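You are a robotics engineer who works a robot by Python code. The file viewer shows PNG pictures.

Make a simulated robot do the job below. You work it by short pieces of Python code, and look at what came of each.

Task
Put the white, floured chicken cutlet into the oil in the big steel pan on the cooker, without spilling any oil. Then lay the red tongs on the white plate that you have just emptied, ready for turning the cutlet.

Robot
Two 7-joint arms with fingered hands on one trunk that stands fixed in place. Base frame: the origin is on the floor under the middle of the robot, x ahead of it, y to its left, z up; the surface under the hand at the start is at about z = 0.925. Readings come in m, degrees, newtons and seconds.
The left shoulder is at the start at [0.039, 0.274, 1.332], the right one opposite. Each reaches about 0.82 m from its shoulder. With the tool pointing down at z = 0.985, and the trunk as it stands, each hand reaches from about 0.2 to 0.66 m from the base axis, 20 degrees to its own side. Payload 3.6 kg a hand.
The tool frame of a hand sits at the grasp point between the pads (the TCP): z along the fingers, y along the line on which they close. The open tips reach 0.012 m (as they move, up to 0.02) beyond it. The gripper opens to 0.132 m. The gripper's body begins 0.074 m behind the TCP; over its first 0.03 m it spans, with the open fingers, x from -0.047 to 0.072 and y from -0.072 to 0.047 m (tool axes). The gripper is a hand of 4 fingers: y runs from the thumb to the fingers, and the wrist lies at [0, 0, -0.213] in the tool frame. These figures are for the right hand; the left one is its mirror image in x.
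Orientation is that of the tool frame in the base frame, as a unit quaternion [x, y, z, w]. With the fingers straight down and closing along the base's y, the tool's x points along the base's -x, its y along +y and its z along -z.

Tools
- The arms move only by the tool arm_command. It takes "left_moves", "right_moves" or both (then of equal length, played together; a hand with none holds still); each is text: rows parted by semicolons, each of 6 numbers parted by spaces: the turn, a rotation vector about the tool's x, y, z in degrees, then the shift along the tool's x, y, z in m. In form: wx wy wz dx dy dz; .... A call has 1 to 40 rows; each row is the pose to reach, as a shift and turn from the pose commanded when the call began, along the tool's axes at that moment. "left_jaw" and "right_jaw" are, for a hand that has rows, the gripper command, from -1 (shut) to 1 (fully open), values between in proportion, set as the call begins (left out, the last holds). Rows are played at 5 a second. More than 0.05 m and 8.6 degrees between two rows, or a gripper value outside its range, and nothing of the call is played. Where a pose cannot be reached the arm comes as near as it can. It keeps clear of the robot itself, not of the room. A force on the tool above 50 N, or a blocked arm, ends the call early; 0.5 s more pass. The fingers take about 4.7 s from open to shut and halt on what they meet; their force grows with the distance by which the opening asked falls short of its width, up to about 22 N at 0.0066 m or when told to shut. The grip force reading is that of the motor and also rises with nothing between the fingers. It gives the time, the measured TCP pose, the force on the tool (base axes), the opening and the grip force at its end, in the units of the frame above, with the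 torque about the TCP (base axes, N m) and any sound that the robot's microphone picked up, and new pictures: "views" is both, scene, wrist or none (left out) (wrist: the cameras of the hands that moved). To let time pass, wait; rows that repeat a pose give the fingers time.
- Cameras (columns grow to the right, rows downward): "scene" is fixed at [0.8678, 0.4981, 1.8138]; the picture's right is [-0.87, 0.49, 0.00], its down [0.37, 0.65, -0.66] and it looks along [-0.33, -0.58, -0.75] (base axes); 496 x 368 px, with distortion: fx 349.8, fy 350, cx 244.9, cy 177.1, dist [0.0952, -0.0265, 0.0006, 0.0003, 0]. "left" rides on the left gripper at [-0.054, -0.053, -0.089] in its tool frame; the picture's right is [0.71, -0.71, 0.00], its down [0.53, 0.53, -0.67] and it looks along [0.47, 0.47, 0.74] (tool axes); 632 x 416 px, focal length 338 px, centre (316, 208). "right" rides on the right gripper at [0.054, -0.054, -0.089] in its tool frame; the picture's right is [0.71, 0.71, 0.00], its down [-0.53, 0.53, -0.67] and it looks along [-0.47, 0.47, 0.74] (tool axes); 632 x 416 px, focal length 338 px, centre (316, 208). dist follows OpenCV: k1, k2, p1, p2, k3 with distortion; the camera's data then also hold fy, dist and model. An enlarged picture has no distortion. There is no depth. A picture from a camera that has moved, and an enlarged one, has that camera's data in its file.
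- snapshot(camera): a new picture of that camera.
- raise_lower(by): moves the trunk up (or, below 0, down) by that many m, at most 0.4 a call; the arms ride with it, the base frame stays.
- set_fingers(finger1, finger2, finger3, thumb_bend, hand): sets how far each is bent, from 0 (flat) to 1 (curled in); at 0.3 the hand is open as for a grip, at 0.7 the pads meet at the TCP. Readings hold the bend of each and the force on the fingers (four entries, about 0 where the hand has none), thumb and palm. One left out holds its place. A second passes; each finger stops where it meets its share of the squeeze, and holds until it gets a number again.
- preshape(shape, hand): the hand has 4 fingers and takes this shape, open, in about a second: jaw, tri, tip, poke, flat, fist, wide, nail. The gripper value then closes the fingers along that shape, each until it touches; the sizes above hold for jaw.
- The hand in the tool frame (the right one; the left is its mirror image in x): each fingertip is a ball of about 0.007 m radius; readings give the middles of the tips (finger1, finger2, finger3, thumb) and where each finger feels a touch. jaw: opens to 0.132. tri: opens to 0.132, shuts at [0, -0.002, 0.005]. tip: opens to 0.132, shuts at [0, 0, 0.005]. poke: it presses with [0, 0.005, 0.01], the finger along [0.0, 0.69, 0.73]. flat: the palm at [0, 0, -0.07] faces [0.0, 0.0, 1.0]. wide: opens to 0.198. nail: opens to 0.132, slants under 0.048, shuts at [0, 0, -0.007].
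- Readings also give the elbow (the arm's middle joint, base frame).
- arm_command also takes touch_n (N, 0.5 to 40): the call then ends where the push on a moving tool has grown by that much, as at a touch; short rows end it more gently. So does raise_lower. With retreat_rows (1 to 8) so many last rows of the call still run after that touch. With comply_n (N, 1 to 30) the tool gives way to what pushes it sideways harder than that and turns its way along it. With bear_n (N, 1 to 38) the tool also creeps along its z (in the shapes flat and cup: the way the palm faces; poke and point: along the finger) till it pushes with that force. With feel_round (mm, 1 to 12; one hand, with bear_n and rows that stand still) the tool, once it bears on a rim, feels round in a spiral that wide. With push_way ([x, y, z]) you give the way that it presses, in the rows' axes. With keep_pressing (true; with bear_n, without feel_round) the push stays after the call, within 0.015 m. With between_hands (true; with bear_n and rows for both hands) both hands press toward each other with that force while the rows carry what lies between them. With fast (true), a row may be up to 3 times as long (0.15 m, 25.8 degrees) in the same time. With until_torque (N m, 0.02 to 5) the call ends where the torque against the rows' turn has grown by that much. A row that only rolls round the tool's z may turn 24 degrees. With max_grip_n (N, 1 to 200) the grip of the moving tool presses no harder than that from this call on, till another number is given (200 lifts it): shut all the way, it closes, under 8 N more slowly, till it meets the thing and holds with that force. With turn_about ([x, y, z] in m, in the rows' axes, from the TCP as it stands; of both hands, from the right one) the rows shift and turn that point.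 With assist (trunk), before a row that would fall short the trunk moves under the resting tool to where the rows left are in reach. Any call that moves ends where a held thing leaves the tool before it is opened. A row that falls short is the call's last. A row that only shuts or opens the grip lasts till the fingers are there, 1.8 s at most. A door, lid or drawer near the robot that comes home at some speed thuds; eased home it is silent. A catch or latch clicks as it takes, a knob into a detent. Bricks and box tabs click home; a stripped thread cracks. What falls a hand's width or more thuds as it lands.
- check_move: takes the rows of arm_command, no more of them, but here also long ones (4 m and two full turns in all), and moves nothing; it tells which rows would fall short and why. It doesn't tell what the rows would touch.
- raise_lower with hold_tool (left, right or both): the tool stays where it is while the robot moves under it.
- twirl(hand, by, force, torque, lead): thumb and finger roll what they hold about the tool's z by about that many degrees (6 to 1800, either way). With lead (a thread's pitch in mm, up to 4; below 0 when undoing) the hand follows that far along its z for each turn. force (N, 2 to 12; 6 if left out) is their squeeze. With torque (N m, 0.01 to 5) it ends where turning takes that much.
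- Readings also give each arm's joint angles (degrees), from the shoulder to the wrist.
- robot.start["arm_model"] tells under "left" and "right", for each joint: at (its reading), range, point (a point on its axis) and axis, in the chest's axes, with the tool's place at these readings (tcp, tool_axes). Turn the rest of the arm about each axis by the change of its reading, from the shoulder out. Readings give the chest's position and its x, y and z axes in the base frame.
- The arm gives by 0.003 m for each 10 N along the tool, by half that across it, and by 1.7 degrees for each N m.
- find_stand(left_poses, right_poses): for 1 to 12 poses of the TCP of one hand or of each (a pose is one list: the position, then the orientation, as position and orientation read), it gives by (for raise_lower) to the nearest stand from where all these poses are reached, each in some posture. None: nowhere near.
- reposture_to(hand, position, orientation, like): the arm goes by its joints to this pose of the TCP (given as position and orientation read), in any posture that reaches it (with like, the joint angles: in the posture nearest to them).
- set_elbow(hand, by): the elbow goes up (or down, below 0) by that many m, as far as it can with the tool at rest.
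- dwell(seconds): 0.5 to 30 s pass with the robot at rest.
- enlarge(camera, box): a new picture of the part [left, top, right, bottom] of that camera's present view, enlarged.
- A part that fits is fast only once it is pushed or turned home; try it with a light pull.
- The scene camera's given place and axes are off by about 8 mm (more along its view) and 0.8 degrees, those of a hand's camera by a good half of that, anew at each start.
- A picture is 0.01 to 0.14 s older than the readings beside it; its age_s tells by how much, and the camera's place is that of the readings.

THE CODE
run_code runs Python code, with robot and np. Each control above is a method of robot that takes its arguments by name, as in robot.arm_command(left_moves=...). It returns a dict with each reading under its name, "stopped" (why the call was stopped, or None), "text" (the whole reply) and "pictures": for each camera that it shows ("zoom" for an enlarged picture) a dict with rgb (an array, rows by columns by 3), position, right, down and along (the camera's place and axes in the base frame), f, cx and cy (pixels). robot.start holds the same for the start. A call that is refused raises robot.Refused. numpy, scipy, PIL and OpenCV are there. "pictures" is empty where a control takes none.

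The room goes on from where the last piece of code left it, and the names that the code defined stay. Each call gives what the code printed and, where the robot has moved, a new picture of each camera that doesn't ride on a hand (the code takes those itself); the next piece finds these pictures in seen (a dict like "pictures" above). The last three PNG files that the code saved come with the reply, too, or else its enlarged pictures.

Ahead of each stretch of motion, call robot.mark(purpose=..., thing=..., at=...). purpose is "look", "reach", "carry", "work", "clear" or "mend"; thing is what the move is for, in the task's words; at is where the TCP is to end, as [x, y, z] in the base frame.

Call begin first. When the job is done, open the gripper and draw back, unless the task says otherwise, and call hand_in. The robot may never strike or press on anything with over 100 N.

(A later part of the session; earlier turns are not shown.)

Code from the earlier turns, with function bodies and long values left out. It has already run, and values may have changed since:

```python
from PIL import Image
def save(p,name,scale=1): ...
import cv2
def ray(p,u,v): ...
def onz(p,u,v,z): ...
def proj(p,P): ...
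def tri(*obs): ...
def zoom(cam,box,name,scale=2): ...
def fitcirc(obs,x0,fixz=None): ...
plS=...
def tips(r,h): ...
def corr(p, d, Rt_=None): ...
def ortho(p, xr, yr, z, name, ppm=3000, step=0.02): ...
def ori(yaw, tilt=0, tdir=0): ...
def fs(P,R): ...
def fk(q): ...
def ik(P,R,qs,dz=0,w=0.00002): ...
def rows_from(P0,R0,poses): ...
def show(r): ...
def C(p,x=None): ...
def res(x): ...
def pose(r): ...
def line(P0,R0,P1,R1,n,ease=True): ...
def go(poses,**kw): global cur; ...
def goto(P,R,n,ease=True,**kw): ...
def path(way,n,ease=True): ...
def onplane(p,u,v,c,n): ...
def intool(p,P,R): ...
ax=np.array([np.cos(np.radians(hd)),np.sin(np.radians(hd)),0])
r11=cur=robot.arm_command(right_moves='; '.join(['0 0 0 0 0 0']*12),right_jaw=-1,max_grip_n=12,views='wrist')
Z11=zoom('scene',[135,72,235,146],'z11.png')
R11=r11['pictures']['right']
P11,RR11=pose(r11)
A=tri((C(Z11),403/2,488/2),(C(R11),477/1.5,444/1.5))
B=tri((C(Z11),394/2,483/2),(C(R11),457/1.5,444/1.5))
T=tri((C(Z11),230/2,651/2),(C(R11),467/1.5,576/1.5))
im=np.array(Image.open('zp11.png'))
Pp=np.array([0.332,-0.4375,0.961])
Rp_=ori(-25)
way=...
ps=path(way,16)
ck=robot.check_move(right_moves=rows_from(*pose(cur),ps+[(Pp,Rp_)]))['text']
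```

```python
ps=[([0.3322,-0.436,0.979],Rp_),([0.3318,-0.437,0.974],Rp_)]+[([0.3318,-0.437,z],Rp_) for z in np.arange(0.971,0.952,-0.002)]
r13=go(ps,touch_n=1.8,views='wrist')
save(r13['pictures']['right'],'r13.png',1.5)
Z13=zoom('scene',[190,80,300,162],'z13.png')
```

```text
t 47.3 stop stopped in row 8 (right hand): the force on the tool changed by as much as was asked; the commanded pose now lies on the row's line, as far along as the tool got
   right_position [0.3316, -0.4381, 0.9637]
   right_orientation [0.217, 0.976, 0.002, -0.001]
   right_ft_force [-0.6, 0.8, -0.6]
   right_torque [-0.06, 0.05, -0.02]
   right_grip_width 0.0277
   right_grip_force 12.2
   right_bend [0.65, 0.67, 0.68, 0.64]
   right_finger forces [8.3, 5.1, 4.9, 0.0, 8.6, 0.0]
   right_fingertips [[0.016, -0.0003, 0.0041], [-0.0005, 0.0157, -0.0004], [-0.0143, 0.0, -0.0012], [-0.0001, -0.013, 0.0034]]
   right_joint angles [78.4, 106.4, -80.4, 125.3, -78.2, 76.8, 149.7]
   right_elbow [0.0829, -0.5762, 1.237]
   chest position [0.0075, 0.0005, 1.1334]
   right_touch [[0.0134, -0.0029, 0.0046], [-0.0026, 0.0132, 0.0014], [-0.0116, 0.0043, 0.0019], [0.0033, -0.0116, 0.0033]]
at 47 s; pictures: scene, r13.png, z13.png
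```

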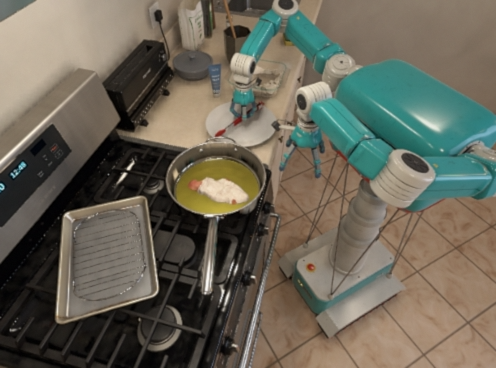

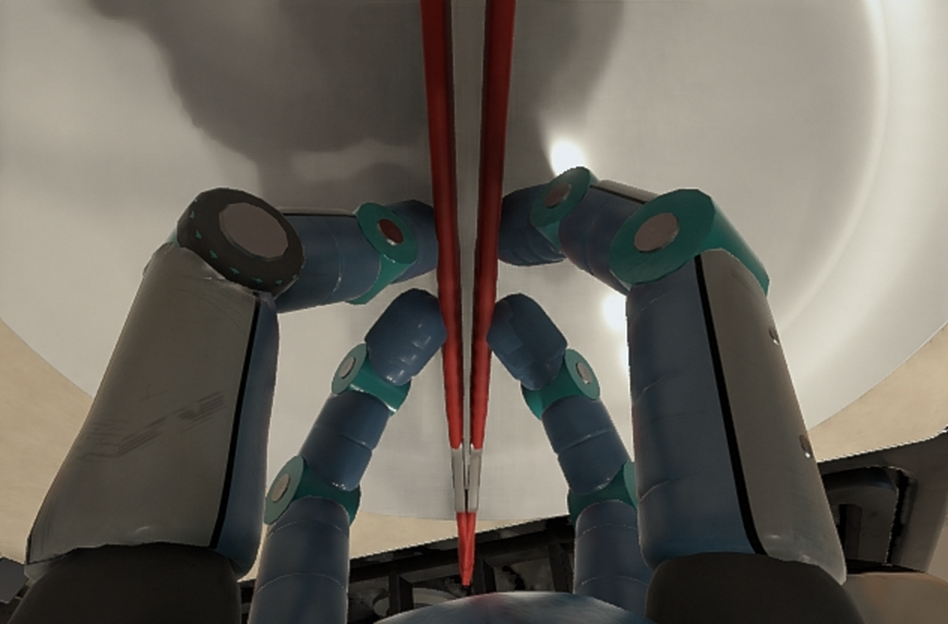

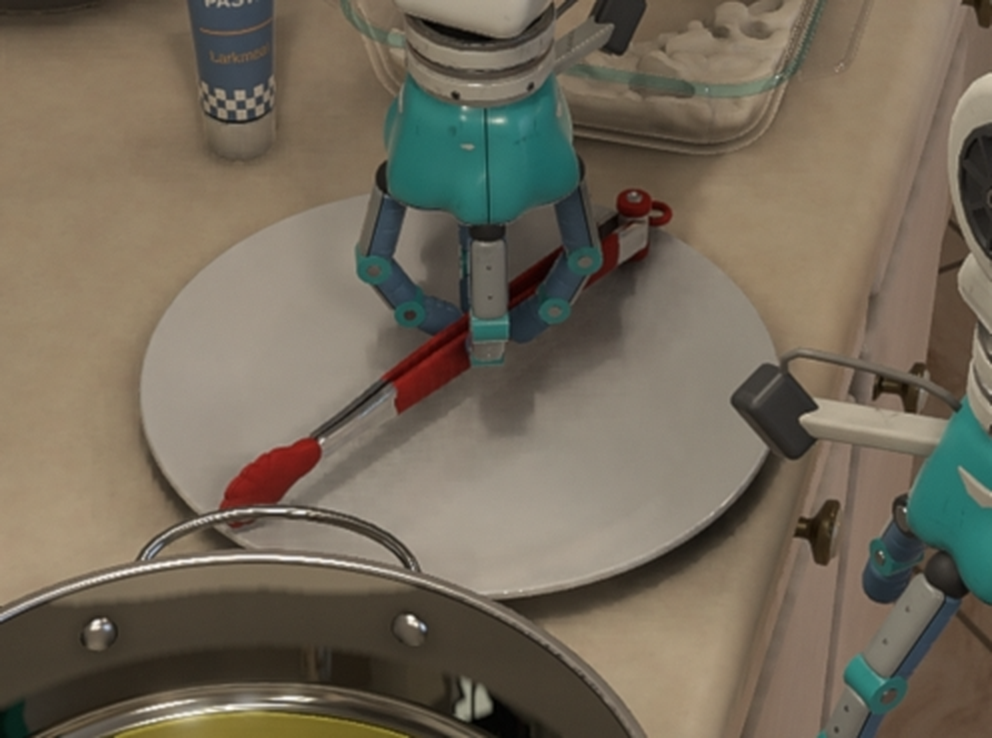

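```python
robot.mark(purpose='clear',thing='red tongs',at=[0.32,-0.44,1.10])
r14=cur=robot.arm_command(right_moves='0 0 0 0 0 0',right_jaw=0.25,views='wrist'); show(cur)
print(tips(r14,'right')); print(r14['text'][-200:])
save(r14['pictures']['right'],'r14.png',1.5)
Z14=zoom('scene',[190,80,300,162],'z14.png')
```

```text
t 49.1 stop None
   right_position [0.3318, -0.4385, 0.9636]
   right_orientation [0.217, 0.976, 0.002, 0.0]
   right_ft_force [0.6, 0.1, 1.1]
   right_torque [-0.03, 0.05, 0.0]
   right_grip_width 0.1238
   right_grip_force 0.1
   right_bend [0.33, 0.32, 0.32, 0.32]
   right_finger forces [0.0, 0.1, 0.0, 0.1, 0.0, 0.1]
   right_fingertips [[0.0686, -0.0005, 0.0048], [0.0003, 0.0691, 0.0054], [-0.0686, -0.0002, 0.0049], [0.0009, -0.0694, 0.0054]]
   right_joint angles [78.3, 106.5, -80.4, 125.2, -78.3, 76.7, 149.7]
   right_elbow [0.0826, -0.5763, 1.2414]
   chest position [0.0075, 0.0004, 1.1334]
[[ 0.2695 -0.4099  0.9589]
 [ 0.3608 -0.3758  0.9585]
 [ 0.3939 -0.4677  0.9586]
 [ 0.3016 -0.501   0.9579]]
e tool's z of: [20.0, -320.0]
trunk travel left (down, up): [-0.412, 0.264]
chest position: [0.0075, 0.0004, 1.1334]
chest axes: [[0.9994, 0.0, -0.0342], [0.0, 1.0, 0.0001], [0.0342, -0.0001, 0.9994]]
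at 49 s; pictures: scene, r14.png, z14.png
```

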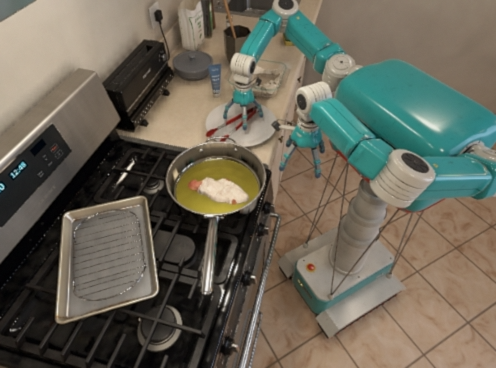

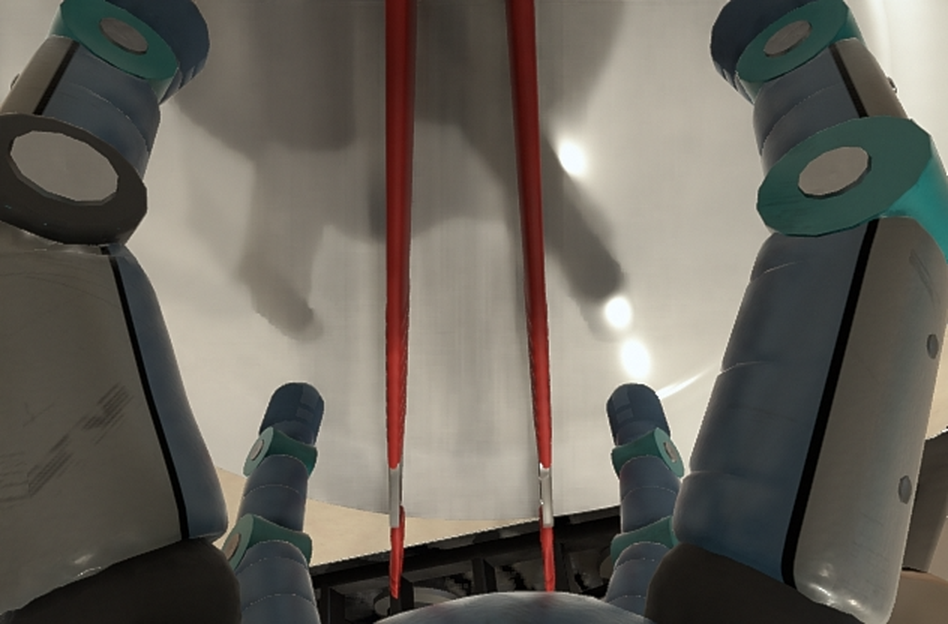

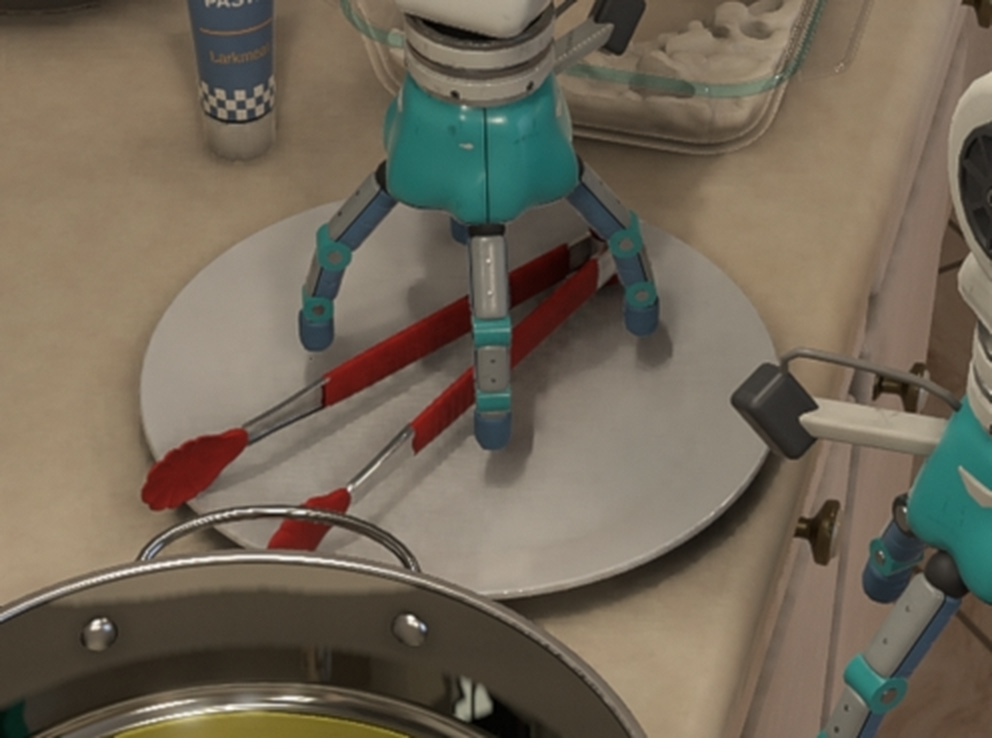

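```python
R14=robot.snapshot(camera='right')['pictures']['right'];R14['Rt']=pose(r14)[1];save(R14,'r14.png',1.5)
Z14b=zoom('scene',[190,80,300,162],'z14.png')
A=tri((C(Z14),412/2,425/2),(C(R14),545/1.5,467/1.5));B=tri((C(Z14),325/2,376/2),(C(R14),394/1.5,468/1.5));T=tri((C(Z14),146/2,500/2),(C(R14),394/1.5,598/1.5))
print(A,B,T)
a=np.array([np.cos(np.radians(20.5)),np.sin(np.radians(20.5)),0]);m=(A[0]+B[0])/2;c=np.array([0.347,-0.432,0])
print('hinge',m-0.159*a,'middle',m-0.038*a,'off centre',np.linalg.norm((m-0.038*a-c)[:2]),'tip radius',np.linalg.norm((T[0]-c)[:2]))
```

```text
(array([ 0.392 , -0.39  ,  0.9671]), [0.0008491171528605277, 0.0008491171528604734]) (array([ 0.4089, -0.4352,  0.9675]), [0.000929201098179888, 0.0009292010981796937]) (array([ 0.5087, -0.4067,  0.9681]), [0.0034000375263363693, 0.003400037526336185])
hinge [ 0.2515 -0.4683  0.9673] middle [ 0.3648 -0.4259  0.9673] off centre 0.018839793345316214 tip radius 0.1636758042878189
at 49 s; pictures: r14.png, z14.png
```

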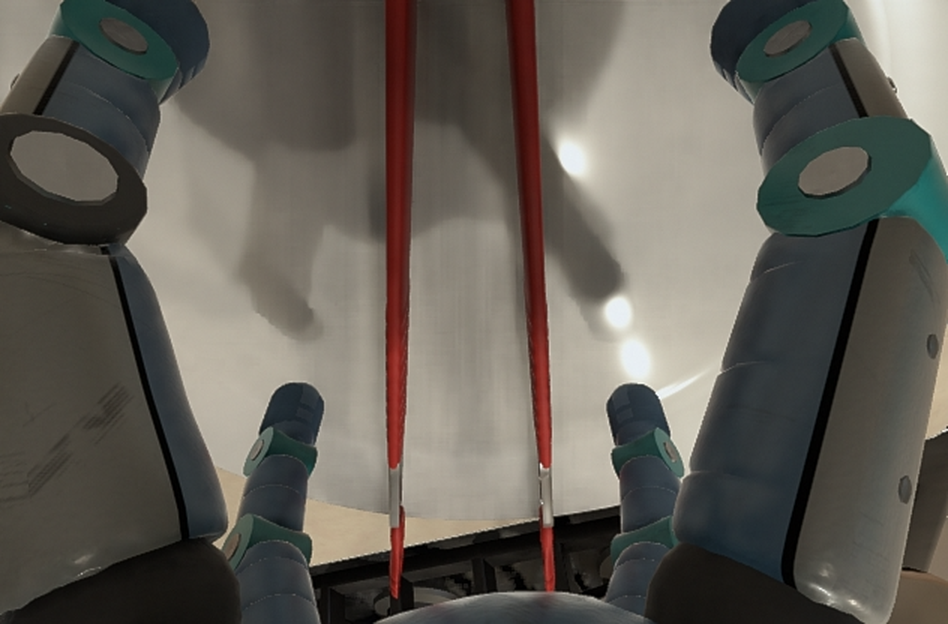

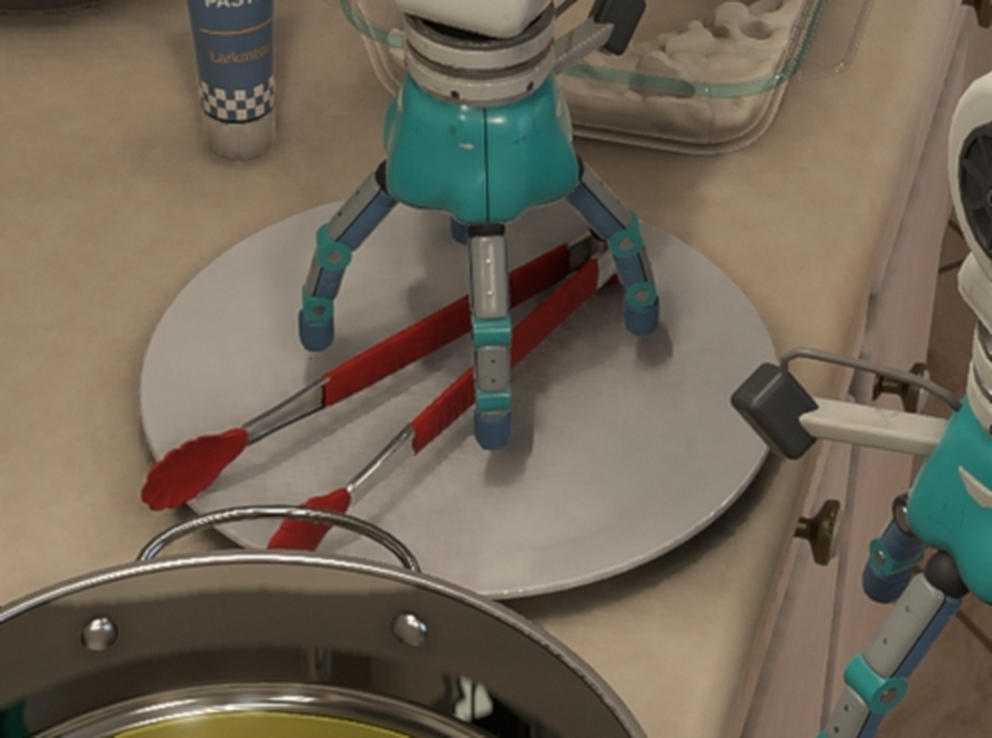

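```python
P14,RR14=pose(r14)
ps=path([(P14+[0,0,0.05],RR14),([0.315,-0.44,1.09],RR14),([0.285,-0.44,1.135],RR14)],10)
ck=robot.check_move(right_moves=rows_from(*pose(cur),ps))['text'];print(ck)
if ck.startswith('every row'):
    robot.mark(purpose='clear',thing='red tongs',at=[0.285,-0.44,1.135])
    r15=go(ps)
    Zf=zoom('scene',[140,80,320,225],'zf.png')
    Zf2=zoom('scene',[90,0,330,178],'zf2.png')
```

```text
every row is in reach
right fingertips at the last pose, as now bent (base frame): [[0.223, -0.41, 1.132], [0.315, -0.377, 1.132], [0.348, -0.469, 1.132], [0.256, -0.502, 1.132]]
t 51.4 stop None
   right_position [0.2865, -0.4408, 1.137]
   right_orientation [0.217, 0.976, 0.002, 0.0]
   right_ft_force [0.8, 0.3, -0.3]
   right_torque [0.0, 0.01, 0.03]
   right_grip_width 0.1238
   right_grip_force 0.0
   right_bend [0.33, 0.32, 0.32, 0.32]
   right_finger forces [0.0, 0.0, 0.1, 0.0, 0.1, 0.0]
   right_fingertips [[0.0686, -0.0005, 0.0048], [0.0003, 0.0691, 0.0054], [-0.0686, -0.0002, 0.0049], [-0.0003, -0.0675, 0.0058]]
   right_joint angles [92.7, 113.2, -62.1, 120.5, -58.8, 105.5, 148.9]
   right_elbow [0.0449, -0.5678, 1.2593]
   chest position [0.0075, 0.0005, 1.1334]
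at 51 s; pictures: scene, zf.png, zf2.png
```

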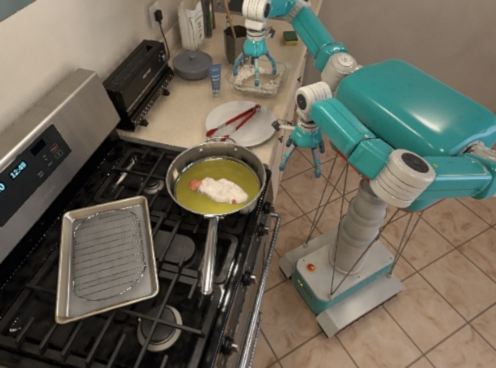

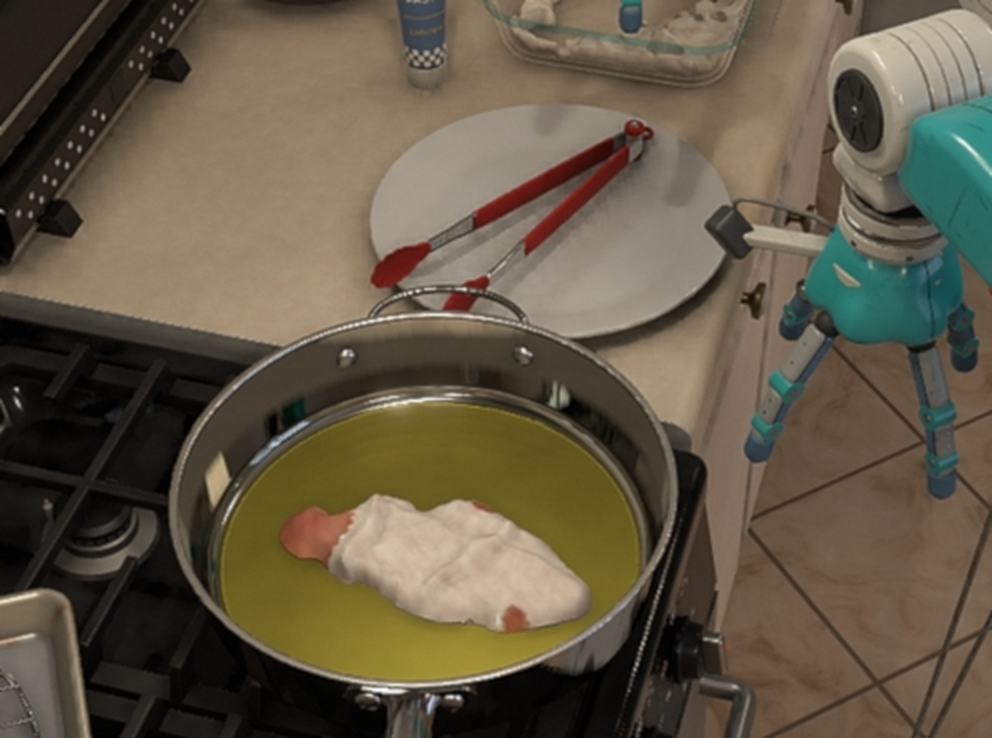

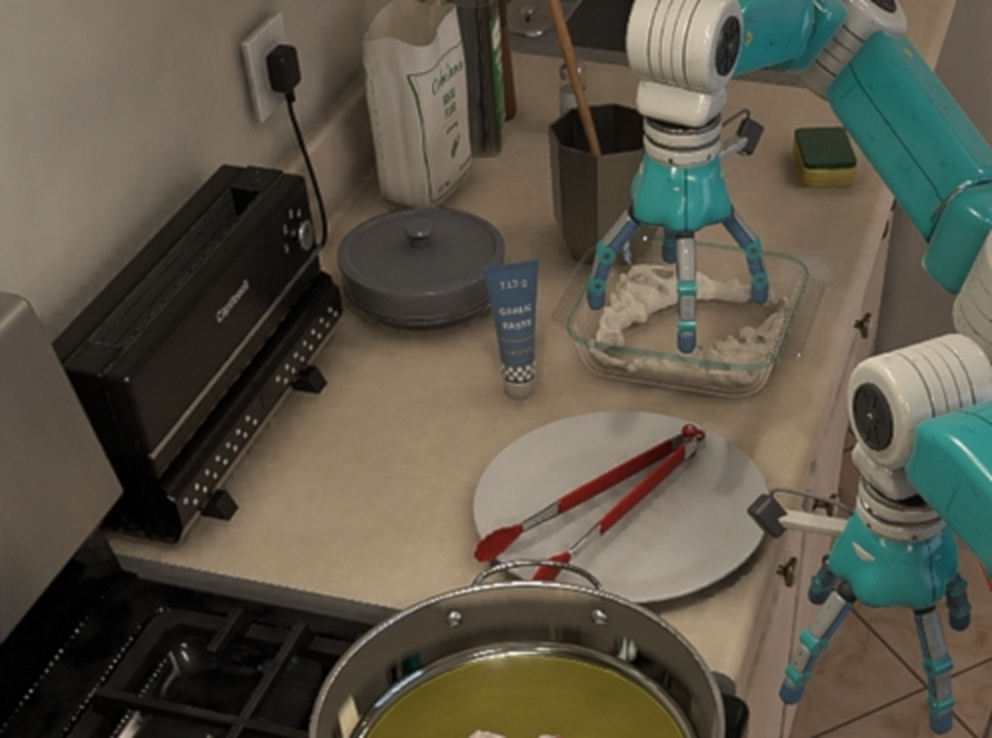

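Request:
hand_in()

```text
Handed in.
```

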